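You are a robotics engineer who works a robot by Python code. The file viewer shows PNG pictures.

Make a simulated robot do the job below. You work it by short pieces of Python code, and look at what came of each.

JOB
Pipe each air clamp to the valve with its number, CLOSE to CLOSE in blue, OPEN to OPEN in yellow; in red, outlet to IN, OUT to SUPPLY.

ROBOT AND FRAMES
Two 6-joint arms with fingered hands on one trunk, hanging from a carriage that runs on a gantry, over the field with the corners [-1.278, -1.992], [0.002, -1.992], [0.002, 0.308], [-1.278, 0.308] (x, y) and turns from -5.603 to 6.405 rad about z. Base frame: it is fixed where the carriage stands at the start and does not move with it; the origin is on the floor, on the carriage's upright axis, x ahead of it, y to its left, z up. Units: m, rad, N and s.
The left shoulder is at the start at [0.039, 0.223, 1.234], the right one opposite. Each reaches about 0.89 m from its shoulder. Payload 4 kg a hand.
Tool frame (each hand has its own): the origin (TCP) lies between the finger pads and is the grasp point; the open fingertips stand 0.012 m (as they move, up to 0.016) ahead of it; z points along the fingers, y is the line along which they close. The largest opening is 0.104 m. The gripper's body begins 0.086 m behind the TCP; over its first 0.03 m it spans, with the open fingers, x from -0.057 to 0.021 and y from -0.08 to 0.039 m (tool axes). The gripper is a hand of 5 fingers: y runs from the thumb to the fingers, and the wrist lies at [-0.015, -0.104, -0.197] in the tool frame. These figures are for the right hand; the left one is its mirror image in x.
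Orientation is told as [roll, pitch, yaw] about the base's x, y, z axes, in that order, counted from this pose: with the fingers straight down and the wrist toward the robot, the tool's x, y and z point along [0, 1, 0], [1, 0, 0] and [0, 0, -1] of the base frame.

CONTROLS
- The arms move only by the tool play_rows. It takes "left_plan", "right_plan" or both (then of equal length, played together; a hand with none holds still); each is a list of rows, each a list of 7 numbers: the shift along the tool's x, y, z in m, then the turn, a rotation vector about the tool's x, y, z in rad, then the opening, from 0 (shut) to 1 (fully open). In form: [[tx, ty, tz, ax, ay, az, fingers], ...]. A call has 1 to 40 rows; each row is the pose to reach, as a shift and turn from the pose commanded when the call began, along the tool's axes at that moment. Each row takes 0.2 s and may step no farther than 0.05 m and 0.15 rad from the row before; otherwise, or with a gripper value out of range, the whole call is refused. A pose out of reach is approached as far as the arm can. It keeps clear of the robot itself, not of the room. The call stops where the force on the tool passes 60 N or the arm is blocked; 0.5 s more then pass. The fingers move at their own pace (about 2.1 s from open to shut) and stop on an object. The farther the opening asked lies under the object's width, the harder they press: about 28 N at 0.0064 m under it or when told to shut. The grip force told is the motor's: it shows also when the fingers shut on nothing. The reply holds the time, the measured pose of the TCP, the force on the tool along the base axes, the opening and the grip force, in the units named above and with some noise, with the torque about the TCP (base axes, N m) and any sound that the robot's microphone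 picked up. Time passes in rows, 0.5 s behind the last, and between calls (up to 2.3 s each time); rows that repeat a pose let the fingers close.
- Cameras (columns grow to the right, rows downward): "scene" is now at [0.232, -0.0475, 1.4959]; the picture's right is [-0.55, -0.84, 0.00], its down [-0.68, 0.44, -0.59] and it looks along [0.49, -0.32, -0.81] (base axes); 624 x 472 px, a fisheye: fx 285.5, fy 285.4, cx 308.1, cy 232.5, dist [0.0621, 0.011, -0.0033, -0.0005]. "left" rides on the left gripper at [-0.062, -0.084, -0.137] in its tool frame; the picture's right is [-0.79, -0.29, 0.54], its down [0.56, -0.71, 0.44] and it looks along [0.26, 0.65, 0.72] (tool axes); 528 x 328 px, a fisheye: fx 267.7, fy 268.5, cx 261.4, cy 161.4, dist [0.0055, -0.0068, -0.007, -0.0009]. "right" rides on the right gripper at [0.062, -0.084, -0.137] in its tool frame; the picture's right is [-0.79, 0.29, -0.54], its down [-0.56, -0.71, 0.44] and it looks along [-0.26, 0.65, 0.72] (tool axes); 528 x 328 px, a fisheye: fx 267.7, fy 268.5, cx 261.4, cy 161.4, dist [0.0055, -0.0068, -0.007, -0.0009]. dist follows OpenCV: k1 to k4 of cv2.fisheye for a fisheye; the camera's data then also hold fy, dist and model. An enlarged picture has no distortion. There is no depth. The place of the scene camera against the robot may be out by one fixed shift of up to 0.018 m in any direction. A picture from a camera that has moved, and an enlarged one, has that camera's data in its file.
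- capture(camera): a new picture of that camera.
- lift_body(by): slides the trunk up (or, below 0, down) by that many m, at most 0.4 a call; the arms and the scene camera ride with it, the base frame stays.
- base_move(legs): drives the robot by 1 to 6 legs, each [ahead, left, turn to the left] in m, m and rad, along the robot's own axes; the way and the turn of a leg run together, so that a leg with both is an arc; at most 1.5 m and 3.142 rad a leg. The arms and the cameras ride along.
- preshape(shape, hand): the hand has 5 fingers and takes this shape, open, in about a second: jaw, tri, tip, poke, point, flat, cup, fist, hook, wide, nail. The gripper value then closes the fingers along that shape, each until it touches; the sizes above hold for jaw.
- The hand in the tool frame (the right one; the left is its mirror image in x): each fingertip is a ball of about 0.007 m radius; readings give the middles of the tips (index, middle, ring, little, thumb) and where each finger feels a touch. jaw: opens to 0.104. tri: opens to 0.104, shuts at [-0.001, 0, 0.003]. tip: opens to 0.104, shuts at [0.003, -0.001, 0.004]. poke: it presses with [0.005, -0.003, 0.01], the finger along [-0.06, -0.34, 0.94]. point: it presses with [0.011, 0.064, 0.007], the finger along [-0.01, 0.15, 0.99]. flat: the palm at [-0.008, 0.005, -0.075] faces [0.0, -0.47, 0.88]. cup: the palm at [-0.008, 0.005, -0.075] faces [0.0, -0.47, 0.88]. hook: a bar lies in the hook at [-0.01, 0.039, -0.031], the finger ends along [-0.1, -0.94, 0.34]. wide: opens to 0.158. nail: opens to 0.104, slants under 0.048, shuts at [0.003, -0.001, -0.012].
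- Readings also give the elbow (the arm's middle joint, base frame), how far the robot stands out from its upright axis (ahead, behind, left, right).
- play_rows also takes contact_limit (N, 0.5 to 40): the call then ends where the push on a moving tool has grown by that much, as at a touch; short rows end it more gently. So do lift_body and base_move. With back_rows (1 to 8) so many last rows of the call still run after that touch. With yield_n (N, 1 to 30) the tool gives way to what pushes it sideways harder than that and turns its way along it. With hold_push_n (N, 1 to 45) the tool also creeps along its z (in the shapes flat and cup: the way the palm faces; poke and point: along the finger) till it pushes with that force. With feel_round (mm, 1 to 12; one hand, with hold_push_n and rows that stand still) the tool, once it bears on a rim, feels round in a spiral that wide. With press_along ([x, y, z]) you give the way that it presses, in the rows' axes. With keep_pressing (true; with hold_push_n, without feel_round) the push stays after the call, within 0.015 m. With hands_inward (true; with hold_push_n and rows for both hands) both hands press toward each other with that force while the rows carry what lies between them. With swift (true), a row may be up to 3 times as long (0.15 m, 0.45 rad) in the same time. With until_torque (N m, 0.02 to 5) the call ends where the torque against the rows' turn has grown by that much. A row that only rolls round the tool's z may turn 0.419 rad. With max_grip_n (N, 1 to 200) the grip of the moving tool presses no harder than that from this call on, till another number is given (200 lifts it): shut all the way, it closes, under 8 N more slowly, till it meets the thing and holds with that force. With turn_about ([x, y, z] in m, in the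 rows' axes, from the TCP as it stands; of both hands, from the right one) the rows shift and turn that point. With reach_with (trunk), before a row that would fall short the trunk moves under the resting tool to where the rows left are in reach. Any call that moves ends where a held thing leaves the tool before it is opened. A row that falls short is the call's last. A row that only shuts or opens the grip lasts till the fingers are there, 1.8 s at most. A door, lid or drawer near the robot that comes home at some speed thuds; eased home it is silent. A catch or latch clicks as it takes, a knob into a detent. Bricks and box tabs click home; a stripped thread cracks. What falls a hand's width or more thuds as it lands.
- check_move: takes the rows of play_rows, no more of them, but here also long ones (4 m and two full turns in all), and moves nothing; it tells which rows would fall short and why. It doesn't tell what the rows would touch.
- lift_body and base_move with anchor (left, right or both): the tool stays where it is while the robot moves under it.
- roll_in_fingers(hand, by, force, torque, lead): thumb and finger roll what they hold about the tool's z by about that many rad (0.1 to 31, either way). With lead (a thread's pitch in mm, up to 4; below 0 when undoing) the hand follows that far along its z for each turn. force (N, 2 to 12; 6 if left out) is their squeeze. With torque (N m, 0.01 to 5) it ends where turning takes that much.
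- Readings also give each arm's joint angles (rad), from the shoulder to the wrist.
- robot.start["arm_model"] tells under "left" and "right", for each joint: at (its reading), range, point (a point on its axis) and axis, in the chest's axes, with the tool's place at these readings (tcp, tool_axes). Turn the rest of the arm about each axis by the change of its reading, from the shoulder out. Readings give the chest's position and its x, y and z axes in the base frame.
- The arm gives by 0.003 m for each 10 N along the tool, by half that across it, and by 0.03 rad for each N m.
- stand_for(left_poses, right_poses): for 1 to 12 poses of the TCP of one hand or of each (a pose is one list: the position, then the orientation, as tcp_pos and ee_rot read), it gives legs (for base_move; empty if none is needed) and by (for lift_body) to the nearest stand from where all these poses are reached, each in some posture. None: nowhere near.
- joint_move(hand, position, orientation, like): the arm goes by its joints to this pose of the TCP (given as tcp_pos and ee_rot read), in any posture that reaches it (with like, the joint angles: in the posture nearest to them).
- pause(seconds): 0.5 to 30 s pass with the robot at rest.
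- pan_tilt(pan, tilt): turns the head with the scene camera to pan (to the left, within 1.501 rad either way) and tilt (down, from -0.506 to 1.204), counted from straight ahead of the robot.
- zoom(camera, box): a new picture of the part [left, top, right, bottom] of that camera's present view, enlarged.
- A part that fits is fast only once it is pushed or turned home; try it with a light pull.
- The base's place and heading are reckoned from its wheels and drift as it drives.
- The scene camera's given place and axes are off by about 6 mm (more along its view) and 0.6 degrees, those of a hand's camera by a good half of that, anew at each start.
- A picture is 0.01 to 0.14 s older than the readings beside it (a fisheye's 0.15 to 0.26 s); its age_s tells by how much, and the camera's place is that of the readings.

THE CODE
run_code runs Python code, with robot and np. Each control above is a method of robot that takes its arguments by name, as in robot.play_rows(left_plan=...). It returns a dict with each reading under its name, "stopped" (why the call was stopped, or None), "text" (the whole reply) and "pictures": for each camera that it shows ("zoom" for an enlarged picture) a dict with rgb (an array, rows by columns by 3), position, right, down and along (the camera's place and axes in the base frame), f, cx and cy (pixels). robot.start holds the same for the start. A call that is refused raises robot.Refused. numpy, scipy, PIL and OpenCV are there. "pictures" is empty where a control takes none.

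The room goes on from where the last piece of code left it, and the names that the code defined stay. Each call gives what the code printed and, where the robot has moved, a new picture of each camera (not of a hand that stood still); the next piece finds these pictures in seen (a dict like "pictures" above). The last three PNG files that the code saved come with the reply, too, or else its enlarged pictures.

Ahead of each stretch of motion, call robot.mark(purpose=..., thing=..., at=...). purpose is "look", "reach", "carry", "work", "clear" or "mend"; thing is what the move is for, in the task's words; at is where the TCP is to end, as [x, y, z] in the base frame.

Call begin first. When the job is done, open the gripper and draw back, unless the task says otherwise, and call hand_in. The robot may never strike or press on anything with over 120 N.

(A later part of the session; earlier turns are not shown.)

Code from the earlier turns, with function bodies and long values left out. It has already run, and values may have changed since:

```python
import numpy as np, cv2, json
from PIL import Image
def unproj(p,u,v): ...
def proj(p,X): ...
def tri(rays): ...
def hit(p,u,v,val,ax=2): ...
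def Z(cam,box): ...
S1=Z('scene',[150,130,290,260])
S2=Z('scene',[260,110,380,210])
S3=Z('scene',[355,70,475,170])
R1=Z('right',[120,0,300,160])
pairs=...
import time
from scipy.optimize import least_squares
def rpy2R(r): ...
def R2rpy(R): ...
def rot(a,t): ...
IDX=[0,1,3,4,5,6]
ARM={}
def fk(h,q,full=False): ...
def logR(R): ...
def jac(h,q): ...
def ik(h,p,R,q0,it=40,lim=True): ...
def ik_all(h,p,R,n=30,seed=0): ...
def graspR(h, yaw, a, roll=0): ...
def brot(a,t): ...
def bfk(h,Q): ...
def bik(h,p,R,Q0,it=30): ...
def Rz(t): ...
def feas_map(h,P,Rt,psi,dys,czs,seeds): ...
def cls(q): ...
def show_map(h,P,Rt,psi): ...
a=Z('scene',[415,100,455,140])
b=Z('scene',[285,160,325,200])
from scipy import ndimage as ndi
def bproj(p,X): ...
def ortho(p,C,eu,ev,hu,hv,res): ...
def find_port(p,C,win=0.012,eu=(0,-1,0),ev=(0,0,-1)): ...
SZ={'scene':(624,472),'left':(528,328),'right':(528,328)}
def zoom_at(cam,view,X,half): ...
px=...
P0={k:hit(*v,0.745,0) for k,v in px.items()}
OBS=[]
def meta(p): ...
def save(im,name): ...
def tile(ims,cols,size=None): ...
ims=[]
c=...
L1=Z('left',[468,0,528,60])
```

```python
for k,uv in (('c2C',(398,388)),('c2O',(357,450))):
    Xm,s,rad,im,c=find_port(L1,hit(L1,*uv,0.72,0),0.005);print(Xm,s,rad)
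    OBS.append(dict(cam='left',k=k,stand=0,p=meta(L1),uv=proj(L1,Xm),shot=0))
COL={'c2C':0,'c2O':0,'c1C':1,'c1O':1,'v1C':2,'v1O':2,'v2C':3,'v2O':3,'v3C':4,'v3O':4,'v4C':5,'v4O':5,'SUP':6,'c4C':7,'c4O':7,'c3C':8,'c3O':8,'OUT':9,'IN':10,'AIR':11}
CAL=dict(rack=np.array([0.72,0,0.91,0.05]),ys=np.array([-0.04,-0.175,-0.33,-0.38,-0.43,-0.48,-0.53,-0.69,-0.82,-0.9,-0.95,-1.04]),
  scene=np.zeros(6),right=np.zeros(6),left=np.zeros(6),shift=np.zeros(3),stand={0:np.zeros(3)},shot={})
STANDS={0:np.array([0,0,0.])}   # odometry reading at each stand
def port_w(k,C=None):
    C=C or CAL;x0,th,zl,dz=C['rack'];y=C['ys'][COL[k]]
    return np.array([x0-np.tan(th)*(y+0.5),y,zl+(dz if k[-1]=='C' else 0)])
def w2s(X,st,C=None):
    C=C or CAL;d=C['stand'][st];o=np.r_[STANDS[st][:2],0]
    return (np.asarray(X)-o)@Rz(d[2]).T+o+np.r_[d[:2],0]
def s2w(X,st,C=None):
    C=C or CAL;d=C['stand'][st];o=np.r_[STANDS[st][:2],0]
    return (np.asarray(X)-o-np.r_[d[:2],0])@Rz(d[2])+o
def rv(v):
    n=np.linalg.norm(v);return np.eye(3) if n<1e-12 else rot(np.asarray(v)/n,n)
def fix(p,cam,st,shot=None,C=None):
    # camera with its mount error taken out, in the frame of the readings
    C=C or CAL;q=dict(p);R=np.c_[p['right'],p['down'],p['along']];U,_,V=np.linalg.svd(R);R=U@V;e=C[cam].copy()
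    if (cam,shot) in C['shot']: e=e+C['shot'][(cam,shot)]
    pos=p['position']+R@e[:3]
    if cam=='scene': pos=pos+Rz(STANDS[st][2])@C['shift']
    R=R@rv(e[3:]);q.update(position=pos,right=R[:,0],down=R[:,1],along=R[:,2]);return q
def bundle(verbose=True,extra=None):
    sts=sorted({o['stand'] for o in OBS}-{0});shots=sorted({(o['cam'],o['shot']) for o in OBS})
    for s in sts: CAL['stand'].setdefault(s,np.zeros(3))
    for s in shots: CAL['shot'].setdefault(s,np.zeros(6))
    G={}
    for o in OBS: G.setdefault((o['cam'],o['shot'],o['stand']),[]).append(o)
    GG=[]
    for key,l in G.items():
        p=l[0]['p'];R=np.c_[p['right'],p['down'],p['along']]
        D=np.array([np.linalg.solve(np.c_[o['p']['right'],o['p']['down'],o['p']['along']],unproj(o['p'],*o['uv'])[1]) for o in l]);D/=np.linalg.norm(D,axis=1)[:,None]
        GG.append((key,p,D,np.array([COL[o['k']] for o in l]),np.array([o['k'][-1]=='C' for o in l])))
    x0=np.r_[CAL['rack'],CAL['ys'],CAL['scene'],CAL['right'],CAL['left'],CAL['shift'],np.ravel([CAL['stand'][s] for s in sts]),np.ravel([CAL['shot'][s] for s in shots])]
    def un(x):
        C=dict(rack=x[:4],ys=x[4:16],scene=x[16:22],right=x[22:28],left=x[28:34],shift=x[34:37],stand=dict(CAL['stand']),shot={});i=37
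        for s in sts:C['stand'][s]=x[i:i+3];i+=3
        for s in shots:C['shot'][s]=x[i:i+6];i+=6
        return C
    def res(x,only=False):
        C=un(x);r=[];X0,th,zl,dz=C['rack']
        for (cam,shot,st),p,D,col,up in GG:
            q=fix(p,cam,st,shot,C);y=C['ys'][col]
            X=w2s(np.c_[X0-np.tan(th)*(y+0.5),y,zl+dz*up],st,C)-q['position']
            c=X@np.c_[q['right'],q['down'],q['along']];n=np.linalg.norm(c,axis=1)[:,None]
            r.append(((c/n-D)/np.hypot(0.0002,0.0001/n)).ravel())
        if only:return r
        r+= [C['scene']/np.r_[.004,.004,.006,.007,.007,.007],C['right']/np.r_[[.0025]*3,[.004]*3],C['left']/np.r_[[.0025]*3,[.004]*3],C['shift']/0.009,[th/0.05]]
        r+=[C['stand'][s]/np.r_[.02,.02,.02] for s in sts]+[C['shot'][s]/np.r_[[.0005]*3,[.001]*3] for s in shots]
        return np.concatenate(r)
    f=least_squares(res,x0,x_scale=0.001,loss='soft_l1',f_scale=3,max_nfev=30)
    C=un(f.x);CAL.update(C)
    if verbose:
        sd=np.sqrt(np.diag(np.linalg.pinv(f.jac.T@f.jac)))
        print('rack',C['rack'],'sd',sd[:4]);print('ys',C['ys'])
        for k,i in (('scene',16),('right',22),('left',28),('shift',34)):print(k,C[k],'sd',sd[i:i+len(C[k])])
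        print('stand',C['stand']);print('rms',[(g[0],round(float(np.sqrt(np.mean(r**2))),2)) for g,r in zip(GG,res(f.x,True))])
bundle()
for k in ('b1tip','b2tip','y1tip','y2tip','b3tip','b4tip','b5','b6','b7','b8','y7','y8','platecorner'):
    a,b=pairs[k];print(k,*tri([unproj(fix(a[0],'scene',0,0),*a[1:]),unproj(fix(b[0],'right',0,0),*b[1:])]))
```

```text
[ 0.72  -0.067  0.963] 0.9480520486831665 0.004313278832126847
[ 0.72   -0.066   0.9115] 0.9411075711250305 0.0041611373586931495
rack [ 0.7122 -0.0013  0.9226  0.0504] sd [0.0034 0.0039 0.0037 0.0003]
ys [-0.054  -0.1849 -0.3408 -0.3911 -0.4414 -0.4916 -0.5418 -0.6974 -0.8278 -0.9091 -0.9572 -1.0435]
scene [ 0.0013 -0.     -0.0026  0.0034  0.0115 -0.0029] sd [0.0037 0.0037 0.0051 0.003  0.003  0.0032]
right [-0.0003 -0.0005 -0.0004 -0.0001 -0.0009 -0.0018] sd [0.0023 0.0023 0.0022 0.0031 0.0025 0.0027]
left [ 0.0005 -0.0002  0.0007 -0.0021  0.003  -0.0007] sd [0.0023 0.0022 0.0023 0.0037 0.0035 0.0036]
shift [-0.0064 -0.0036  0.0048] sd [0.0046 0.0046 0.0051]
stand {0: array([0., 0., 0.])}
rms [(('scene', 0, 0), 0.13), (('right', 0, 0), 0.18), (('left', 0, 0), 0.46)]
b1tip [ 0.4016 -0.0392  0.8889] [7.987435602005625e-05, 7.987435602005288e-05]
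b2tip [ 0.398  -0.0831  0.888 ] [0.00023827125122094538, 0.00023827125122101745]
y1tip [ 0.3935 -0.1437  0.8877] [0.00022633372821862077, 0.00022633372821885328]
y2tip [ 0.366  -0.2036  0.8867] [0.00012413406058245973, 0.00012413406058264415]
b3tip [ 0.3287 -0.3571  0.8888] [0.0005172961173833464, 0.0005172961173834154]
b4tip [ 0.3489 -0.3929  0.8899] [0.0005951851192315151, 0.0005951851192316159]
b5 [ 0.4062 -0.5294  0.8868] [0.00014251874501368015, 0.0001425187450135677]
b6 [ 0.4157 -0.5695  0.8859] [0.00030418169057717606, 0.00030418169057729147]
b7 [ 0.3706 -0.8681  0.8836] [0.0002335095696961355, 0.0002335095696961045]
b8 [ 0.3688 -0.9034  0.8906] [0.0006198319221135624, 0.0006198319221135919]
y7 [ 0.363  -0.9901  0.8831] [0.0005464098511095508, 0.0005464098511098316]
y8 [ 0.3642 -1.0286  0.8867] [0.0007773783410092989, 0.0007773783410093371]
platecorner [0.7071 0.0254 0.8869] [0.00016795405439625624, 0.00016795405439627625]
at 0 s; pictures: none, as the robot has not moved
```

```python
def topview(p,x0,x1,y0,y1,z,res,st=None,grid=0.05,label=True):
    C=np.array([(x0+x1)/2,(y0+y1)/2,z]);eu=np.array([0,-1.,0]);ev=np.array([-1.,0,0])
    if st is not None:
        Rr=Rz(CAL['stand'][st][2]);C=w2s(C,st);eu=Rr@eu;ev=Rr@ev
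    im=ortho(p,C,eu,ev,(y1-y0)/2,(x1-x0)/2,res)
    return im
def grid_on(im,x0,x1,y0,y1,res,grid=0.05):
    im=im.copy()
    for y in np.arange(np.ceil(y0/grid)*grid,y1,grid):
        u=int(round((y1-y)/res));cv2.line(im,(u,0),(u,8),(255,255,255),1);cv2.putText(im,'%.2f'%y,(u-18,20),0,0.35,(255,255,255),1)
    for x in np.arange(np.ceil(x0/grid)*grid,x1,grid):
        v=int(round((x1-x)/res));cv2.line(im,(0,v),(8,v),(255,255,255),1);cv2.putText(im,'%.2f'%x,(10,v+4),0,0.35,(255,255,255),1)
    return im
def mosaic(cam,view,st,x0,x1,y0,y1,z,res,cell=0.16,shot=None):
    H=int(round((x1-x0)/res));W=int(round((y1-y0)/res));out=np.zeros((H,W,3),np.uint8)
    nx=int(np.ceil((x1-x0)/cell));ny=int(np.ceil((y1-y0)/cell));vf=fix(view,cam,st,shot);Wd,Hd=SZ[cam]
    for i in range(nx):
        for j in range(ny):
            r=np.arange(H*i//nx,H*(i+1)//nx);c=np.arange(W*j//ny,W*(j+1)//ny)
            X=np.stack(np.broadcast_arrays(x1-r[:,None]*res,y1-c[None,:]*res,z),-1);X=w2s(X,st)
            m=bproj(vf,X[::8,::8]).reshape(-1,2);lo=np.maximum(m.min(0)-5,0);hi=np.minimum(m.max(0)+5,[Wd,Hd])
            if (hi-lo).min()<12:continue
            try:zz=fix(Z(cam,[lo[0],lo[1],hi[0],hi[1]]),cam,st,shot)
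            except robot.Refused:continue
            m=bproj(zz,X).astype(np.float32)
            out[r[0]:r[-1]+1,c[0]:c[-1]+1]=cv2.remap(np.ascontiguousarray(zz['rgb']),m[...,0],m[...,1],cv2.INTER_LINEAR)
    return out
im=mosaic('scene',robot.start['pictures']['scene'],0,0.26,0.76,-1.15,0.06,0.885,0.0007,shot=0)
save(grid_on(np.clip(im*1.4,0,255).astype(np.uint8),0.26,0.76,-1.15,0.06,0.0007),'top0.png')
f=lambda p,u,v,c='scene':unproj(fix(p,c,0,0),u,v)
print('clamp2 top front left',hit(fix(S1,'scene',0,0),171,414,0.712,0),'right',hit(fix(S1,'scene',0,0),263,372,0.712,0),'bottom',hit(fix(S1,'scene',0,0),243,538,0.712,0))
print('lever top front right',tri([f(S1,201,315),f(R1,169,110,'right')]),tri([f(S1,161,330),f(R1,150,93,'right')]))
print('valve top front left',hit(fix(S2,'scene',0,0),137,371,0.712,0),hit(fix(S2,'scene',0,0),524,211,0.712,0))
print('cap1',tri([f(S2,142,301),f(R1,390,312,'right')]),tri([f(S2,193,280),f(R1,415,327,'right')]))
```

```text
clamp2 top front left [ 0.712  -0.0276  1.0188] right [ 0.712  -0.0819  1.021 ] bottom [ 0.712  -0.0274  0.8912]
lever top front right (array([ 0.7258, -0.0655,  1.0639]), [0.0004840386125129684, 0.0004840386125130218]) (array([ 0.7302, -0.0439,  1.0615]), [0.00019413401919241515, 0.0001941340191922929])
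valve top front left [ 0.712  -0.3108  1.021 ] [ 0.712  -0.5691  1.0186]
cap1 (array([ 0.729 , -0.3255,  1.0432]), [0.0033615981123918245, 0.003361598112391665]) (array([ 0.7258, -0.354 ,  1.0484]), [0.0017821351076486738, 0.0017821351076483857])
at 0 s; pictures: top0.png
```

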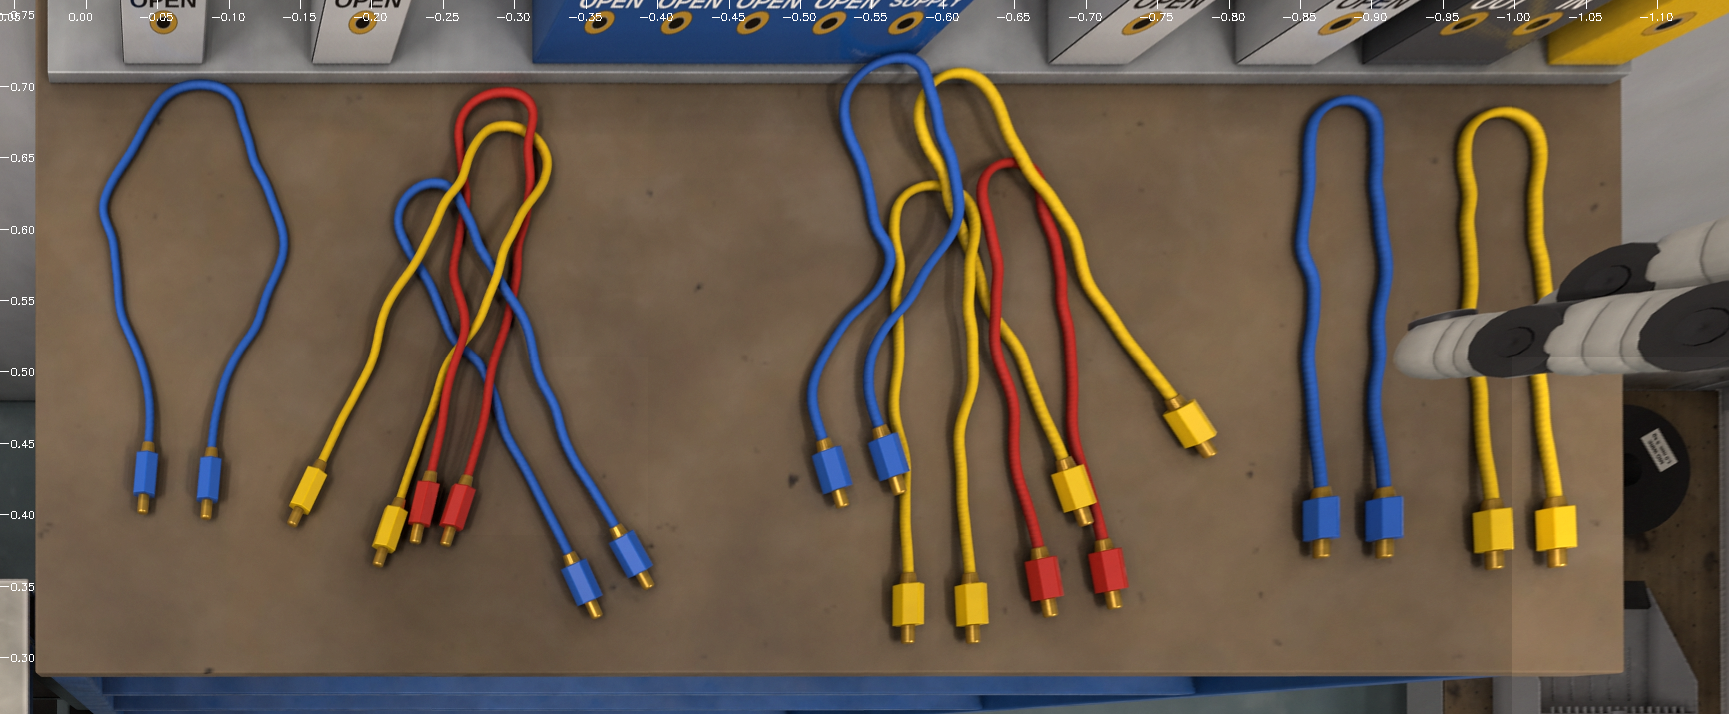

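```python
D=np.radians
def marg(h,q):
    rg=ARM[h]['rng'];return min(np.minimum(q-rg[:,0],rg[:,1]-q).min(),abs(q[4])-0.15)
sd_=[np.array([a,b,1.0,c,-1.3,e]) for a,b in ((0.6,0.3),(0.3,1.0)) for c in (-0.6,0.6) for e in (-1.5,1.5)]
dys=np.arange(-0.65,0.26,0.05)
def row(P,Rt,psi,cz):
    o=feas_map('right',P,Rt,psi,dys,[cz],sd_);s=''
    for k in range(len(dys)):
        b=max([m[k] for Q,m in o if Q[k][4]<0 and abs(Q[k][3])<1.9 and Q[k][1]<1.7]+[-9]);s+=' .' if b<0 else ' %d'%min(9,int(b*10))
    return s
print('dy from',dys[0],'to',dys[-1])
for psi in (0.3,0.45,0.6,0.75):
    for cz in (1.35,1.42,1.49):
        print(psi,cz,'pick.34',row([0.34,0,0.887],graspR('right',np.pi,D(17),D(3)),psi,cz),'| pick.46',row([0.46,0,0.887],graspR('right',np.pi,D(17),D(3)),psi,cz))
        print('          ins lo',row([0.695,0,0.924],graspR('right',0,D(17),D(-12)),psi,cz),'| pre hi ',row([0.62,0,1.0],graspR('right',0,D(17),D(-12)),psi,cz))
```

```text
dy from -0.65 to 0.2500000000000008
0.3 1.35 pick.34  . 1 . . . . . . 4 4 3 2 1 0 0 . . . . | pick.46  . . . 1 2 3 3 3 3 3 2 1 1 1 1 1 0 . .
          ins lo  . 3 7 6 5 5 4 4 4 4 3 2 2 1 0 . . . . | pre hi   7 6 5 4 3 1 1 0 0 0 1 1 0 0 . . . . .
0.3 1.42 pick.34  . . 2 4 . 6 7 7 6 5 4 3 2 2 1 0 . . . | pick.46  . . . . 2 2 3 3 3 3 3 2 2 3 2 1 1 0 .
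          ins lo  . . . 6 7 7 6 6 5 4 3 3 2 1 . . . . . | pre hi   8 7 6 5 4 3 3 2 2 2 2 2 1 0 . . . . .
0.3 1.49 pick.34  . . . 3 4 5 5 5 5 5 4 4 4 2 1 0 . . . | pick.46  . . . . . . 3 4 4 4 4 4 4 3 3 2 1 . .
          ins lo  . . . . . 4 5 6 5 4 3 1 . . . . . . . | pre hi   5 8 8 7 6 5 5 4 4 4 3 2 1 0 0 . . . .
0.45 1.35 pick.34  . . . . . . . . . 3 2 2 2 2 1 0 . . . | pick.46  . . . 2 . . . . 7 6 5 4 3 2 2 2 2 1 0
          ins lo  . 7 7 6 5 4 4 3 3 3 3 3 3 2 2 1 . . . | pre hi   . . . . . . 2 0 . . . 0 0 0 0 0 . . .
0.45 1.42 pick.34  . . . . . . . . 4 5 5 4 4 3 2 1 0 . . | pick.46  . . . . 3 4 5 6 6 5 5 4 4 3 3 3 2 1 1
          ins lo  . . 6 8 7 6 6 5 5 5 4 4 3 2 2 . . . . | pre hi   7 . . 4 5 4 3 2 1 1 1 1 2 1 1 0 0 . .
0.45 1.49 pick.34  . . . 4 . . 6 6 6 7 7 6 5 4 3 1 1 0 . | pick.46  . . . . . . 4 5 5 5 5 5 5 5 4 3 2 2 .
          ins lo  . . . . 6 7 8 7 6 6 5 4 3 . . . . . . | pre hi   7 9 9 8 7 5 4 4 3 3 3 3 2 2 1 0 0 . .
0.6 1.35 pick.34  . . . . . . . . . . . 2 2 2 3 2 1 . . | pick.46  . . . . . . . . . . 6 5 5 5 4 3 3 2 2
          ins lo  . 8 6 5 5 6 5 3 2 2 2 2 2 2 2 2 2 . . | pre hi   . . . . . . . . 1 . . . . . 0 0 0 0 0
0.6 1.42 pick.34  . . . . . . . . . 2 4 4 4 4 4 3 1 0 . | pick.46  . . . . . . . . . 7 7 7 6 5 5 4 4 3 2
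          ins lo  . . 8 9 8 7 6 5 4 4 4 4 4 4 3 3 . . . | pre hi   . . . . . . . 3 1 1 0 0 0 1 1 1 1 0 0
0.6 1.49 pick.34  . . . . . . . . 4 5 5 6 6 5 4 3 2 1 0 | pick.46  . . . . . 4 6 7 7 7 7 7 6 6 6 4 4 3 2
          ins lo  . . . 5 8 8 8 7 6 6 6 5 5 4 3 . . . . | pre hi   6 3 2 2 2 3 4 4 3 3 2 2 2 3 2 2 1 1 .
0.75 1.35 pick.34  . . . . . . . . . . . . 1 1 2 2 3 1 0 | pick.46  . . . . . . . . . . . . 4 4 5 5 4 4 3
          ins lo  . . . . . . . . 3 2 1 1 1 1 1 2 2 3 . | pre hi   . . . . . . . . . . . . . . . . . 0 0
0.75 1.42 pick.34  . . . . . . . . . . 1 3 3 3 4 4 3 2 1 | pick.46  . . . . . . . . . . . 6 6 6 7 6 5 4 3
          ins lo  . 4 5 4 4 3 4 4 5 4 3 3 3 3 3 4 3 . . | pre hi   . . . . . . . . . 1 0 . . 0 0 0 1 1 1
0.75 1.49 pick.34  . . . . . . . . . 3 3 4 5 6 5 4 3 2 1 | pick.46  . . . . . . . . . . 7 7 8 8 7 6 5 4 3
          ins lo  . . . 7 7 6 6 5 6 6 5 5 5 5 5 4 . . . | pre hi   2 . . . . . . 0 2 3 2 2 1 2 2 2 2 2 1
at 0 s; pictures: none, as the robot has not moved
```

```python
a=mosaic('scene',robot.start['pictures']['scene'],0,0.46,0.72,-0.36,-0.18,0.885,0.00035,shot=0,cell=0.14)
b=mosaic('scene',robot.start['pictures']['scene'],0,0.48,0.74,-0.72,-0.50,0.885,0.00035,shot=0,cell=0.14)
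save(np.clip(np.hstack([a,b])*1.4,0,255),'cross.png')
```

```text
at 0 s; pictures: cross.png
```

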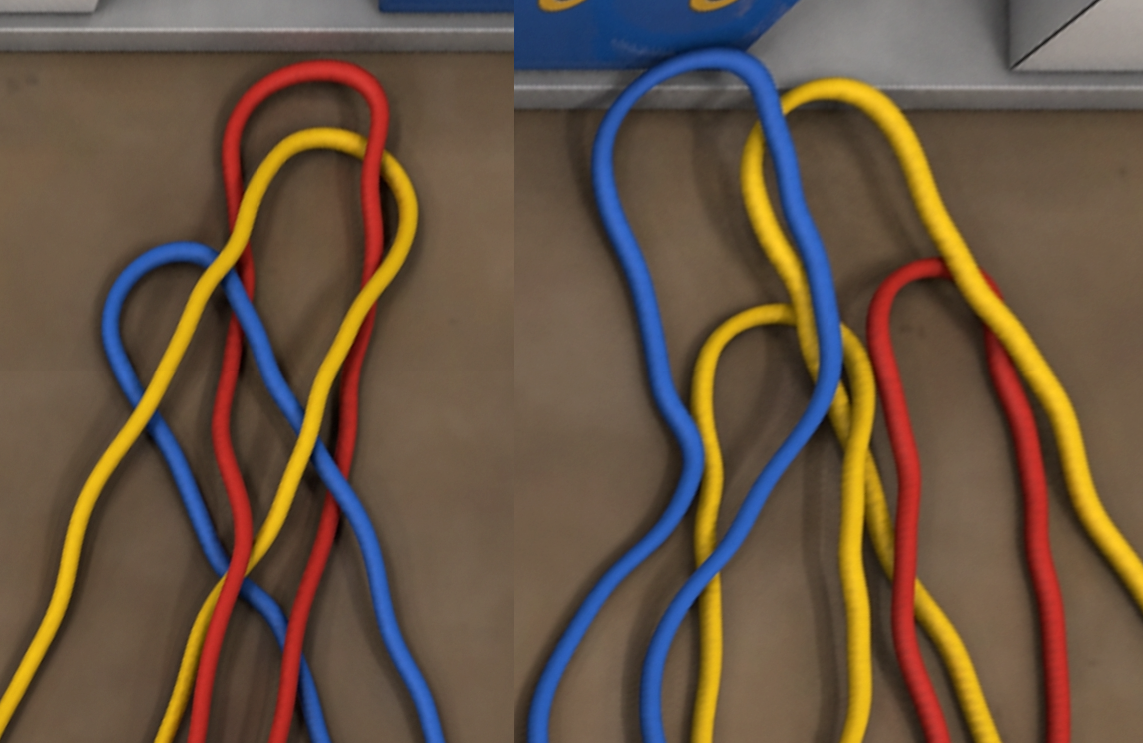

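```python
H='right'
def track(poses,base,cz,q0=None,h='right'):
    # joint path for poses from a stand (x,y,heading)
    Rb=Rz(-base[2]);o=np.array([base[0],base[1],cz]);Q=[];q=q0
    for p,R in poses:
        pc,Rc=Rb@(p-o),Rb@R
        if q is None:
            c=[ik(h,pc,Rc,s) for s in sd_];c=[a for a,ok in c if ok and a[4]<0 and abs(a[3])<2.0 and a[1]<1.7]
            if not c:return None
            q=max(c,key=lambda a:marg(h,a))
        else:
            q,ok=ik(h,pc,Rc,q,lim=False)
            if not ok:return None
        Q.append(q)
    return np.array(Q)
def qual(Q,h='right'):
    if Q is None:return (-9,9)
    return (round(min(marg(h,q) for q in Q),2),round(float(np.abs(np.diff(Q,axis=0)).max()),2) if len(Q)>1 else 0)
def ss(t):
    t=np.clip(t,0,1);return t*t*(3-2*t)
def resample(fun,vmax=0.035,wmax=0.135,ease=True,N=240):
    # fun(s)->(p,R); rows at even pace with soft start and end
    S=np.linspace(0,1,N+1);PR=[fun(s) for s in S]
    c=np.array([max(np.linalg.norm(b[0]-a[0])/vmax,np.linalg.norm(logR(a[1].T@b[1]))/wmax,1e-9) for a,b in zip(PR,PR[1:])]);c=np.r_[0,np.cumsum(c)]
    n=1
    while True:
        k=np.arange(n);w=np.minimum(1,np.minimum(k+1,n-k)/2.6) if ease else np.ones(n)
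        if w.sum()>=c[-1]:break
        n+=1
    t=np.cumsum(w)/w.sum()*c[-1]
    return [fun(s) for s in np.interp(t,c,S)]
def bez(P,s):
    P=[np.asarray(p,float) for p in P]
    while len(P)>1:P=[a*(1-s)+b*s for a,b in zip(P,P[1:])]
    return P[0]
A_=D(17);RP=D(3);RI=D(-12)
def demo(Pp,yaw,Pi):
    Pp=np.array(Pp);Pi=np.array(Pi);pre=Pi-[0.05,0,0]
    f=lambda s:(bez([Pp,Pp+[0,0,0.12],pre+[-0.12,0,0.05],pre],s),graspR(H,yaw*(1-ss(s*1.1-0.1)),A_,RP+(RI-RP)*ss(s)))
    return [f(0)]+resample(f)+[(Pi,graspR(H,0,A_,RI))]
for psi in (0.3,0.4,0.5):
  for cz in (1.42,1.46,1.5):
    print(psi,cz,[ (yb,qual(track(demo([0.417,-0.155,0.887],D(159),[0.694,-0.054,0.924]),(0,yb,psi),cz)),qual(track(demo([0.39,-0.213,0.887],D(165),[0.694,-0.391,0.924]),(0,yb,psi),cz))) for yb in (0.03,0.08,0.13)])
print(len(demo([0.417,-0.155,0.887],D(159),[0.694,-0.054,0.924])))
print(track(demo([0.417,-0.155,0.887],D(159),[0.694,-0.054,0.924]),(0,0.08,0.4),1.46)[::3])
```

```text
0.3 1.42 [(0.03, (np.float64(0.18), 0.31), (-9, 9)), (0.08, (np.float64(0.29), 0.29), (-9, 9)), (0.13, (np.float64(0.4), 0.28), (-9, 9))]
0.3 1.46 [(0.03, (np.float64(0.2), 0.4), (np.float64(0.35), 0.38)), (0.08, (np.float64(0.3), 0.34), (np.float64(0.1), 0.47)), (0.13, (np.float64(0.41), 0.32), (-9, 9))]
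0.3 1.5 [(0.03, (-9, 9), (-9, 9)), (0.08, (np.float64(0.26), 0.51), (-9, 9)), (0.13, (np.float64(0.41), 0.42), (-9, 9))]
0.4 1.42 [(0.03, (np.float64(0.29), 0.27), (-9, 9)), (0.08, (np.float64(0.34), 0.28), (-9, 9)), (0.13, (np.float64(-2.48), 0.35), (-9, 9))]
0.4 1.46 [(0.03, (np.float64(0.3), 0.31), (-9, 9)), (0.08, (np.float64(0.4), 0.28), (-9, 9)), (0.13, (np.float64(0.31), 0.31), (-9, 9))]
0.4 1.5 [(0.03, (np.float64(0.31), 0.41), (np.float64(0.18), 0.41)), (0.08, (np.float64(0.4), 0.35), (-9, 9)), (0.13, (np.float64(0.45), 0.32), (-9, 9))]
0.5 1.42 [(0.03, (np.float64(0.29), 0.33), (-9, 9)), (0.08, (-9, 9), (-9, 9)), (0.13, (-9, 9), (-9, 9))]
0.5 1.46 [(0.03, (np.float64(0.4), 0.26), (-9, 9)), (0.08, (np.float64(0.19), 0.38), (-9, 9)), (0.13, (np.float64(-1.05), 0.76), (-9, 9))]
0.5 1.5 [(0.03, (np.float64(0.4), 0.31), (-9, 9)), (0.08, (np.float64(0.37), 0.29), (np.float64(-3.74), 1.32)), (0.13, (np.float64(0.16), 0.4), (-9, 9))]
26
[[-0.3453  0.7673  1.6505  1.5298 -1.0398 -0.9806]
 [-0.4588  0.9299  1.8842  1.4851 -0.8581 -0.6223]
 [-0.5303  0.8707  2.0221  1.0209 -0.7147  0.0401]
 [-0.4774  0.6553  2.0649  0.5441 -0.8525  0.5534]
 [-0.3593  0.4064  2.0441  0.18   -1.0646  0.8785]
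 [-0.2153  0.1954  1.9486 -0.1315 -1.236   1.1597]
 [-0.0546  0.062   1.7756 -0.3711 -1.3698  1.4856]
 [ 0.1425  0.005   1.5048 -0.4963 -1.4823  1.8686]
 [ 0.3683  0.0193  1.1237 -0.494  -1.4502  2.1414]]
at 0 s; pictures: none, as the robot has not moved
```

```python
def bscore(poses,ST,h='right',ret=False):
    # ST: N x (x,y,heading,cz); tracks from the last pose backwards
    ST=np.asarray(ST,float);N=len(ST);Rb=brot([0,0,1.],-ST[:,2]);o=np.c_[ST[:,0],ST[:,1],ST[:,3]]
    sc=np.full(N,9.);Q=None;Qs=[]
    for p,R in poses[::-1]:
        pc=np.einsum('nij,nj->ni',Rb,p-o);Rc=Rb@R
        if Q is None:
            best=np.full(N,-9.);Q=np.tile(sd_[0],(N,1))
            for s in sd_:
                q,ok,m=bik(h,pc,Rc,np.tile(s,(N,1)),it=25);m=np.where(ok&(q[:,4]<0)&(np.abs(q[:,3])<2.0)&(q[:,1]<1.5),m,-9)
                u=m>best;Q[u]=q[u];best[u]=m[u]
            sc=np.minimum(sc,best)
        else:
            al=sc>-0.05
            if not al.any():break
            q,ok,m=bik(h,pc[al],Rc[al],Q[al],it=10);st=np.abs(q-Q[al]).max(1)
            sc[al]=np.minimum(sc[al],np.where(ok&(st<0.7),m,-9));Q[al]=q
        pcc,_,P,W=bfk(h,Q);J=np.concatenate([np.cross(W,pcc[:,None]-P),0.3*W],2)
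        sv=np.linalg.svd(J,compute_uv=False)[:,-1];sc=np.minimum(sc,sv*10);Qs.append(Q.copy())
    return (sc,Qs[::-1]) if ret else sc
ybs=np.arange(-0.15,0.31,0.05)
def table(poses,ybs,psis=(0.1,0.2,0.3,0.4,0.5,0.6),czs=(1.38,1.42,1.46,1.5),xb=0):
    ST=[(xb,y,ps,cz) for ps in psis for cz in czs for y in ybs];sc=bscore(poses,ST).reshape(len(psis),len(czs),len(ybs))
    print('yb',np.round(ybs,2),'cz',czs)
    for i,ps in enumerate(psis):print('%.2f'%ps,' | '.join(''.join(' .' if v<0 else ' %d'%min(9,int(v*20)) for v in sc[i,j]) for j in range(len(czs))))
t=time.time()
table(demo([0.417,-0.155,0.887],D(159),[0.694,-0.054,0.924]),ybs)
table(demo([0.39,-0.213,0.887],D(165),[0.694,-0.391,0.924]),ybs)
table(demo([0.335,-0.575,0.887],D(180),[0.694,-0.441,0.924]),ybs-0.35)
table(demo([0.428,-0.085,0.887],D(180),[0.694,-0.391,0.974]),ybs)
print(time.time()-t)
```

```text
yb [-0.15 -0.1  -0.05  0.    0.05  0.1   0.15  0.2   0.25  0.3 ] cz (1.38, 1.42, 1.46, 1.5)
0.10  . . . . 0 2 4 6 8 7 |  . . . . . 2 4 6 8 7 |  . . . . . . . 4 5 1 |  . . . . . . . . . .
0.20  . . . . 2 4 6 7 . . |  . . . 0 2 4 6 8 9 7 |  . . . . 0 4 6 8 9 7 |  . . . . . . . 1 1 .
0.30  . . . 1 4 5 . . . . |  . . 0 2 4 6 8 . . . |  . . . 2 4 6 8 9 7 3 |  . . . . . 6 8 9 9 .
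0.40  . . 1 4 4 . . . . . |  . . 2 4 6 5 . . . . |  . . 2 4 6 8 7 . . . |  . . . 3 6 8 9 7 4 .
0.50  . 1 3 3 . . . . . . |  0 1 4 5 2 . . . . . |  . 2 4 6 8 4 . . . . |  . . 4 6 8 8 4 . . .
0.60  1 3 3 . . . . . . . |  2 4 5 3 . . . . . . |  2 4 6 7 3 . . . . . |  . 3 6 8 7 2 . . . .
yb [-0.15 -0.1  -0.05  0.    0.05  0.1   0.15  0.2   0.25  0.3 ] cz (1.38, 1.42, 1.46, 1.5)
0.10  2 3 4 6 7 7 . . . . |  4 4 5 6 5 . . . . . |  4 5 3 . . . . . . . |  . . . . . . . . . .
0.20  4 5 6 7 . . . . . . |  5 7 8 9 9 6 . . . . |  7 8 9 9 3 . . . . . |  . 2 . . . . . . . .
0.30  4 4 5 . . . . . . . |  6 6 7 5 . . . . . . |  9 9 9 9 8 3 . . . . |  9 9 9 6 . . . . . .
0.40  3 4 . . . . . . . . |  5 6 2 . . . . . . . |  8 8 9 4 . . . . . . |  9 9 9 9 6 . . . . .
0.50  3 . . . . . . . . . |  5 1 . . . . . . . . |  7 8 3 . . . . . . . |  9 9 7 4 . . . . . .
0.60  . . . . . . . . . . |  4 . . . . . . . . . |  7 2 . . . . . . . . |  9 6 3 . . . . . . .
yb [-0.5  -0.45 -0.4  -0.35 -0.3  -0.25 -0.2  -0.15 -0.1  -0.05] cz (1.38, 1.42, 1.46, 1.5)
0.10  . . . . 1 3 6 6 5 2 |  . . . . 2 4 6 5 4 3 |  . . . . . . 4 5 3 . |  . . . . . . . . . .
0.20  . . . 1 3 5 . . . . |  . . . 1 4 6 8 1 . . |  . . . . 4 6 8 8 6 2 |  . . . . . . . 2 . .
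0.30  . . 1 3 . . . . . . |  . . 1 3 6 . . . . . |  . . 1 4 6 8 6 . . . |  . . . . 5 8 9 9 6 .
0.40  . 0 2 . . . . . . . |  . 1 3 5 . . . . . . |  . 2 4 6 7 . . . . . |  . . . 6 8 8 4 . . .
0.50  0 1 . . . . . . . . |  1 3 4 . . . . . . . |  . 3 6 5 . . . . . . |  . . 6 8 5 . . . . .
0.60  1 . . . . . . . . . |  3 3 . . . . . . . . |  3 5 5 . . . . . . . |  . 6 7 4 . . . . . .
yb [-0.15 -0.1  -0.05  0.    0.05  0.1   0.15  0.2   0.25  0.3 ] cz (1.38, 1.42, 1.46, 1.5)
0.10  . 0 0 . 0 0 1 . . . |  0 2 1 1 1 1 . . . . |  1 3 3 3 3 . . . . . |  1 3 5 2 . . . . . .
0.20  1 1 0 1 2 . . . . . |  2 2 2 2 3 4 4 . . . |  2 4 4 4 4 5 . . . . |  3 5 6 6 6 . . . . .
0.30  2 1 2 3 . . . . . . |  4 3 4 4 2 . . . . . |  4 5 5 6 6 6 0 . . . |  5 6 7 7 7 6 . . . .
0.40  2 3 . . . . . . . . |  5 5 6 . . . . . . . |  6 6 7 8 . . . . . . |  6 8 8 9 9 5 . . . .
0.50  2 . . . . . . . . . |  4 5 . . . . . . . . |  6 7 7 . . . . . . . |  8 9 9 7 1 . . . . .
0.60  2 . . . . . . . . . |  4 . . . . . . . . . |  6 7 . . . . . . . . |  8 9 5 . . . . . . .
4.779487371444702
at 0 s; pictures: none, as the robot has not moved
```

```python
LAST={}
def rd(r,pr=True,h='right'):
    LAST.clear();LAST.update(r)
    if pr:print('t',r['time'],'stop',r['stopped'],'| tcp',np.array(r[h+'_tcp_pos']),'rot',np.array(r[h+'_ee_rot']),'F',r[h+'_ft_force'],'w',r[h+'_width'],'g',r[h+'_grip_force'],'q',np.array(r[h+'_joint angles'])[IDX],'cz',r['chest position'][2])
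    for k in r:
        if pr and (k not in robot.start or 'sound' in k) and k not in('pictures',):print('   ',k,r[k])
    return r
robot.mark(purpose='reach',thing='left plug of the left yellow hose',at=[0.417,-0.155,0.887])
r=rd(robot.lift_body(by=0.236))
r=rd(robot.base_move(legs=[[0.008,0.08,0.283]]))
r=robot.preshape(shape='tri',hand='right');print(r['text']);rd(r,False)
```

```text
t 3.5 stop None | tcp [ 0.2664 -0.3629  1.5297] rot [-0.001 -0.001 -0.001] F [0.8, 0.5, -0.4] w 0.1035 g 0.0 q [ 0.946  1.773  2.105 -1.246  1.728 -2.613] cz 1.4685
t 5.0 stop None | tcp [ 0.3517 -0.1943  1.5318] rot [0.    0.    0.283] F [-0.2, 0.4, 0.7] w 0.1037 g 0.1 q [ 0.941  1.78   2.103 -1.243  1.721 -2.616] cz 1.4691
time: 5.9
left_tcp_pos: [0.4451, 0.6539, 1.3873]
left_ee_rot: [0.0, 0.0, 0.282]
left_ft_force: [-0.9, -0.7, 0.9]
left_torque: [-0.02, 0.02, 0.02]
left_width: 0.1037
left_grip_force: 0.0
left_shape: jaw
left_fingertips: [[-0.0106, 0.0573, 0.0025], [0.0099, 0.0586, 0.0045], [0.0316, 0.0593, -0.0004], [0.055, 0.0549, -0.0179], [-0.0005, -0.0594, 0.0024]]
left_joint angles: [0.988, 0.461, 0.0, 1.662, 0.476, -1.993, 0.044]
left_elbow: [0.1955, 0.5272, 1.3249]
right_tcp_pos: [0.3517, -0.1939, 1.532]
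right_ee_rot: [0.0, 0.0, 0.283]
right_ft_force: [-0.7, 0.9, 0.6]
right_torque: [0.0, -0.02, 0.01]
right_width: 0.1038
right_grip_force: 0.0
right_shape: tri
right_fingertips: [[0.0103, 0.0575, 0.0032], [-0.0106, 0.0597, 0.004], [-0.0262, -0.0082, -0.0498], [-0.0422, -0.011, -0.0572], [0.0001, -0.0581, 0.0021]]
right_joint angles: [0.941, 1.78, 0.0, 2.103, -1.243, 1.721, -2.616]
right_elbow: [0.1492, -0.4564, 1.5347]
trunk travel left (down, up): [-0.642, 0.158]
robot x, y, heading: [-0.0041, 0.0778, 0.282]
stands out: [0.669, 0.094, 0.487, 0.634]
chest position: [-0.0059, 0.0798, 1.4691]
chest axes: [[0.9603, 0.2789, 0.0], [-0.2789, 0.9603, 0.0], [0.0, 0.0, 1.0]]
head pan, tilt: [-0.578, 0.944]
at 6 s; pictures: scene, right, left
```

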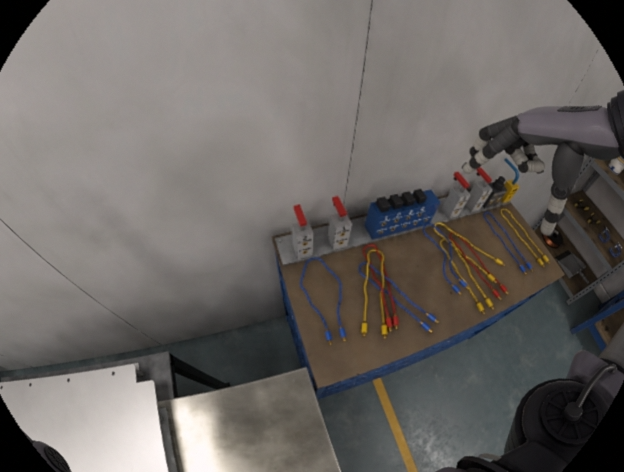

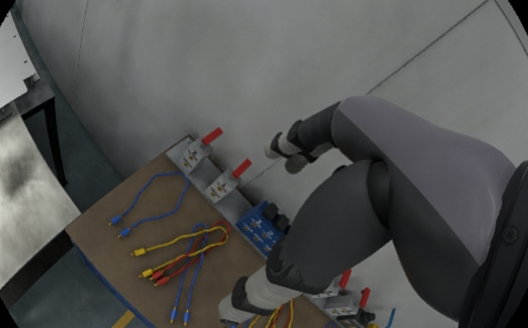

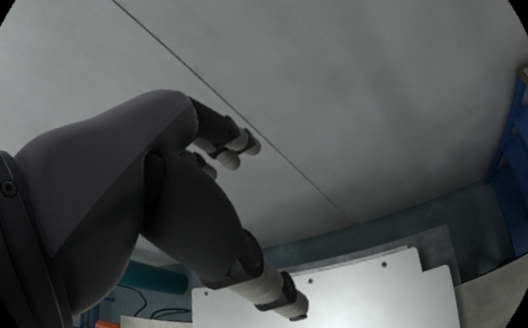

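```python
SHOT=[0];ST=[0];USED=set()
def new_stand(r):
    s=max(STANDS)+1;STANDS[s]=np.array(r['robot x, y, heading']);prev=ST[0]
    o=np.r_[STANDS[s][:2],0];d=CAL['stand'][prev]
    CAL['stand'][s]=np.r_[(w2s(o,prev)-o)[:2],d[2]];ST[0]=s
def cap(cam): return robot.capture(camera=cam)['pictures'][cam]
def survey(cam,view=None,keys=None,win=0.008,smin=0.86,pr=False,half=None):
    view=view or cap(cam);SHOT[0]+=1;sh=SHOT[0];st=ST[0];vf=fix(view,cam,st);out={};Rr=Rz(CAL['stand'][st][2]-0*CAL['rack'][1])
    for k in keys or COL:
        if k in USED:continue
        X=w2s(port_w(k),st);d=X-vf['position'];dist=np.linalg.norm(d)
        if d[0]/dist<0.12 or d@vf['along']/dist<0.45:continue
        z=zoom_at(cam,vf,X,int(max(30,(win+0.012)/dist*300)))
        if z is None:continue
        zf=fix(z,cam,st);Xm,s,rad,im,c=find_port(zf,X,win,eu=Rr@[0,-1,0])
        uv=proj(zf,Xm)
        if s>smin and 0.0040<rad<0.0050 and 8<uv[0]<z['rgb'].shape[1]-8 and 8<uv[1]<z['rgb'].shape[0]-8:
            OBS.append(dict(cam=cam,k=k,stand=st,p=meta(z),uv=uv,shot=sh));out[k]=np.round((Xm-X)[1:]*1000,1)
    if pr:print(cam,sh,{k:v.tolist() for k,v in out.items()})
    return sh,view,out
new_stand(LAST)
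t=time.time()
sS=survey('scene',win=0.015,pr=True);sR=survey('right',win=0.015,pr=True);sL=survey('left',win=0.015,pr=True)
print(time.time()-t);bundle();print(time.time()-t)
print(meta(sR[1]));print(meta(cap('right')));print(robot.capture(camera='right')['text'])
```

```text
scene 1 {'c2C': [-2.6, -0.9], 'c2O': [-2.6, -1.0], 'c1C': [-2.4, -0.8], 'c1O': [-2.4, -0.7], 'v1C': [-2.0, -0.5], 'v1O': [-2.1, -0.5], 'v2C': [-2.0, -0.5], 'v2O': [-2.0, -0.4], 'v3C': [-1.8, -0.3], 'v3O': [-1.9, -0.3], 'v4C': [-1.7, -0.3], 'v4O': [-1.8, -0.3], 'SUP': [-1.7, -0.2], 'c4C': [-1.3, 0.0], 'c4O': [-1.4, 0.1], 'c3C': [-1.2, 0.1], 'c3O': [-1.3, 0.2], 'OUT': [-1.0, 0.3], 'IN': [-1.1, 0.3], 'AIR': [-0.6, 0.5]}
right 2 {'c2C': [-0.1, -3.0], 'c2O': [-0.1, -3.0], 'c1C': [-0.1, -2.4], 'c1O': [-0.2, -2.4], 'v1C': [-0.1, -1.7], 'v1O': [-0.2, -1.6], 'v2C': [-0.1, -1.5], 'v2O': [-0.1, -1.4], 'v3O': [0.0, -1.2], 'c3C': [0.8, 0.5], 'c3O': [0.9, 0.7], 'OUT': [1.5, 1.1]}
left 3 {}
80.71889615058899
rack [0.7104 0.0001 0.9256 0.0501] sd [0.0027 0.0036 0.0027 0.0002]
ys [-0.0535 -0.1836 -0.3386 -0.3886 -0.4386 -0.4886 -0.5387 -0.6937 -0.8237 -0.9047 -0.9527 -1.0388]
scene [ 0.001   0.0002 -0.0023  0.0046  0.0118 -0.0038] sd [0.0037 0.0037 0.0051 0.002  0.0024 0.0029]
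right [-0.0009 -0.0014  0.      0.0009 -0.0006 -0.0021] sd [0.0022 0.0021 0.0021 0.0025 0.0022 0.0025]
left [ 0.0013 -0.0003 -0.0002 -0.0009  0.0046 -0.0006] sd [0.0022 0.0022 0.0021 0.0035 0.0033 0.0035]
shift [-0.006  -0.0023  0.0038] sd [0.0045 0.0043 0.0049]
stand {0: array([0., 0., 0.]), 1: array([ 0.0002, -0.0014,  0.0014])}
rms [(('scene', 0, 0), 0.14), (('right', 0, 0), 0.2), (('left', 0, 0), 0.43), (('scene', 1, 1), 0.09), (('right', 2, 1), 0.14)]
82.18440127372742
{'position': array([ 0.2535, -0.1573,  1.6663]), 'right': array([ 0.4975, -0.6765,  0.543 ]), 'down': array([-0.5203, -0.7335, -0.4373]), 'along': array([ 0.694, -0.065, -0.717]), 'f': 267.7, 'cx': 261.4, 'cy': 161.4, 'fy': 268.5, 'dist': array([ 0.0055, -0.0068, -0.007 , -0.0009]), 'model': 'fisheye', 'age_s': 0.215}
{'position': array([ 0.2535, -0.1573,  1.6663]), 'right': array([ 0.4975, -0.6765,  0.543 ]), 'down': array([-0.5203, -0.7335, -0.4373]), 'along': array([ 0.694, -0.065, -0.717]), 'f': 267.7, 'cx': 261.4, 'cy': 161.4, 'fy': 268.5, 'dist': array([ 0.0055, -0.0068, -0.007 , -0.0009]), 'model': 'fisheye', 'age_s': 0.215}
taken
at 6 s; pictures: 134_zoom.png, 135_zoom.png, 136_zoom.png
```

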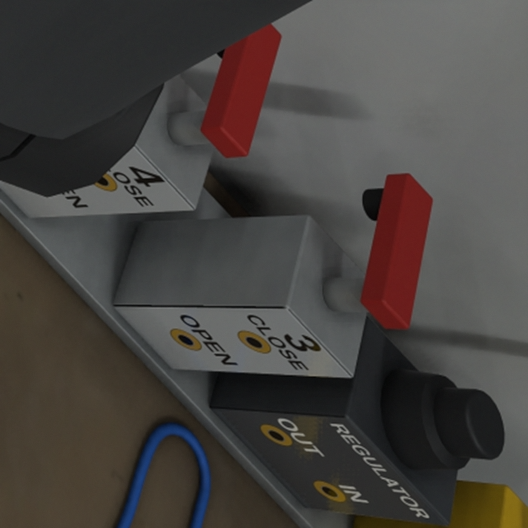

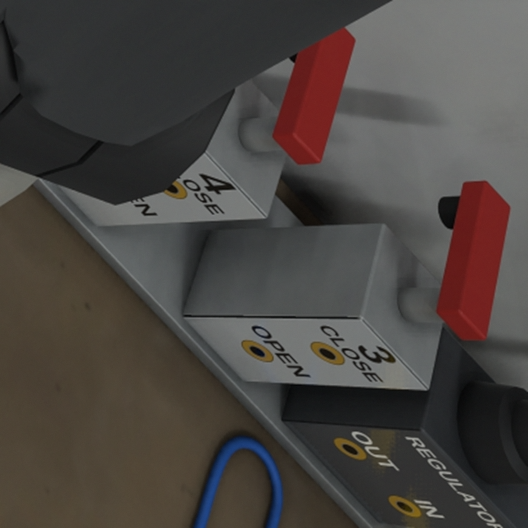

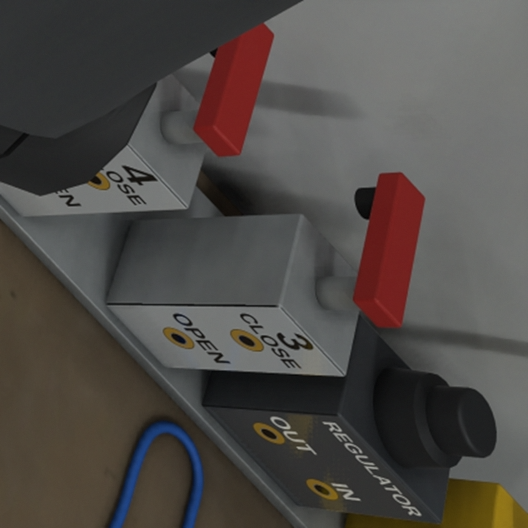

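```python
def base_now():
    b=LAST['robot x, y, heading'];return np.array(b),LAST['chest position'][2]
def q_now(h='right'):return np.array(LAST[h+'_joint angles'])[IDX]
def q7(q):return [float(v) for v in np.insert(q,2,0)]
HAND=np.array([[0,0,0],[0.01,0.065,0.01],[-0.01,0.065,0.01],[0,-0.066,0.01],[0.075,-0.09,-0.137],[-0.058,0.03,-0.05],[-0.015,-0.104,-0.197]])
b,cz=base_now()
Pp=w2s([0.415,-0.154,0.99],1);Rp=graspR(H,D(159),A_,RP)
qt=track([(Pp,Rp)],b,cz)[0];print(qt,q_now())
for s in np.linspace(0,1,11):
    p,R,P,W=fk(H,q_now()*(1-s)+qt*s,True);Tw=lambda X:X@Rz(b[2]).T+[b[0],b[1],cz]
    pts=Tw(HAND@R.T+p);print(round(s,1),Tw(p),'minz',pts[:,2].min().round(3),'maxx',pts[:,0].max().round(3),'elbow',Tw(P[2]),'wrist',Tw(P[4]))
```

```text
[-0.2513  0.837   1.8938  1.4863 -1.1909 -0.738 ] [ 0.941  1.78   2.103 -1.243  1.721 -2.616]
0.0 [ 0.3537 -0.1963  1.5311] minz 1.521 maxx 0.419 elbow [ 0.1517 -0.4597  1.5357] wrist [ 0.2573 -0.2397  1.7283]
0.1 [ 0.3443 -0.1037  1.5518] minz 1.537 maxx 0.405 elbow [ 0.1836 -0.4559  1.5181] wrist [ 0.2938 -0.2442  1.7185]
0.2 [ 0.3386 -0.0476  1.6122] minz 1.582 maxx 0.396 elbow [ 0.2099 -0.4506  1.4941] wrist [ 0.3353 -0.2528  1.7013]
0.3 [ 0.3711 -0.0407  1.6868] minz 1.618 maxx 0.422 elbow [ 0.2296 -0.444   1.4646] wrist [ 0.3802 -0.2639  1.6733]
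0.4 [ 0.4552 -0.078   1.7315] minz 1.632 maxx 0.504 elbow [ 0.2415 -0.4365  1.4312] wrist [ 0.4252 -0.2759  1.6316]
0.5 [ 0.5718 -0.1391  1.7048] minz 1.575 maxx 0.613 elbow [ 0.2452 -0.4282  1.3954] wrist [ 0.4655 -0.287   1.575 ]
0.6 [ 0.6768 -0.1978  1.5917] minz 1.484 maxx 0.708 elbow [ 0.2403 -0.4193  1.3588] wrist [ 0.4957 -0.2958  1.5044]
0.7 [ 0.7235 -0.2317  1.4135] minz 1.34 maxx 0.745 elbow [ 0.2268 -0.41    1.3232] wrist [ 0.511  -0.301   1.4229]
0.8 [ 0.6857 -0.2307  1.2202] minz 1.206 maxx 0.711 elbow [ 0.2051 -0.4001  1.2903] wrist [ 0.5076 -0.3015  1.3356]
0.9 [ 0.5711 -0.1995  1.067 ] minz 1.053 maxx 0.613 elbow [ 0.1761 -0.3897  1.2615] wrist [ 0.4843 -0.2969  1.2487]
1.0 [ 0.4156 -0.1548  0.99  ] minz 0.977 maxx 0.491 elbow [ 0.1406 -0.3785  1.2383] wrist [ 0.4419 -0.287   1.1685]
at 6 s; pictures: none, as the robot has not moved
```

```python
CMD={}
try:
    r=rd(robot.joint_move(hand='right',position=Pp.tolist(),orientation=R2rpy(Rp).tolist(),like=q7(qt)))
    CMD['p']=Pp.copy();CMD['R']=Rp.copy();print(r['text'][:300])
except robot.Refused as e: print('refused',e)
```

```text
t 11.1 stop None | tcp [ 0.415  -0.1547  0.9894] rot [ 0.297 -0.055  1.207] F [0.5, 0.3, 0.6] w 0.1038 g 0.0 q [-0.248  0.84   1.883  1.494 -1.192 -0.747] cz 1.4684
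time: 11.1
left_tcp_pos: [0.445, 0.6519, 1.3892]
left_ee_rot: [0.0, 0.0, 0.282]
left_ft_force: [-0.4, -0.8, -0.4]
left_torque: [-0.02, 0.0, -0.01]
left_width: 0.1037
left_grip_force: 0.1
left_shape: jaw
left_fingertips: [[-0.0106, 0.0573, 0.0025], [0.0099, 0.0586, 0.0045], [0.0316, 0.0593, -0.0004],
at 11 s; pictures: scene, right
```

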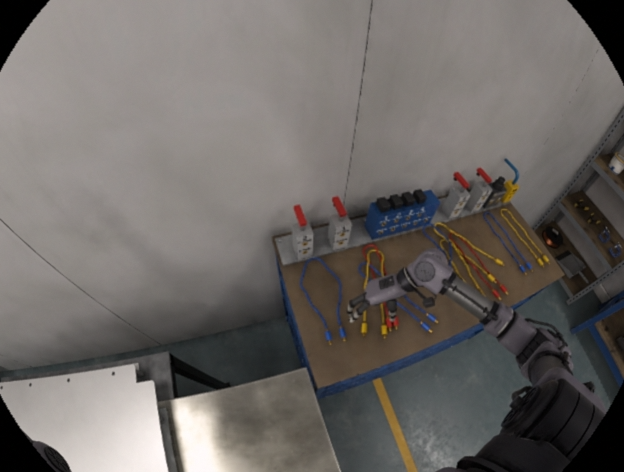

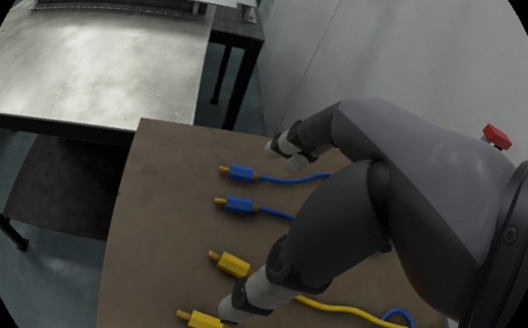

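```python
ZA=Z('right',[195,230,265,300]);ZB=Z('right',[208,155,278,225]);ZS=Z('scene',[340,240,460,360])
```

```text
at 11 s; pictures: 142_zoom.png, 143_zoom.png, 144_zoom.png
```

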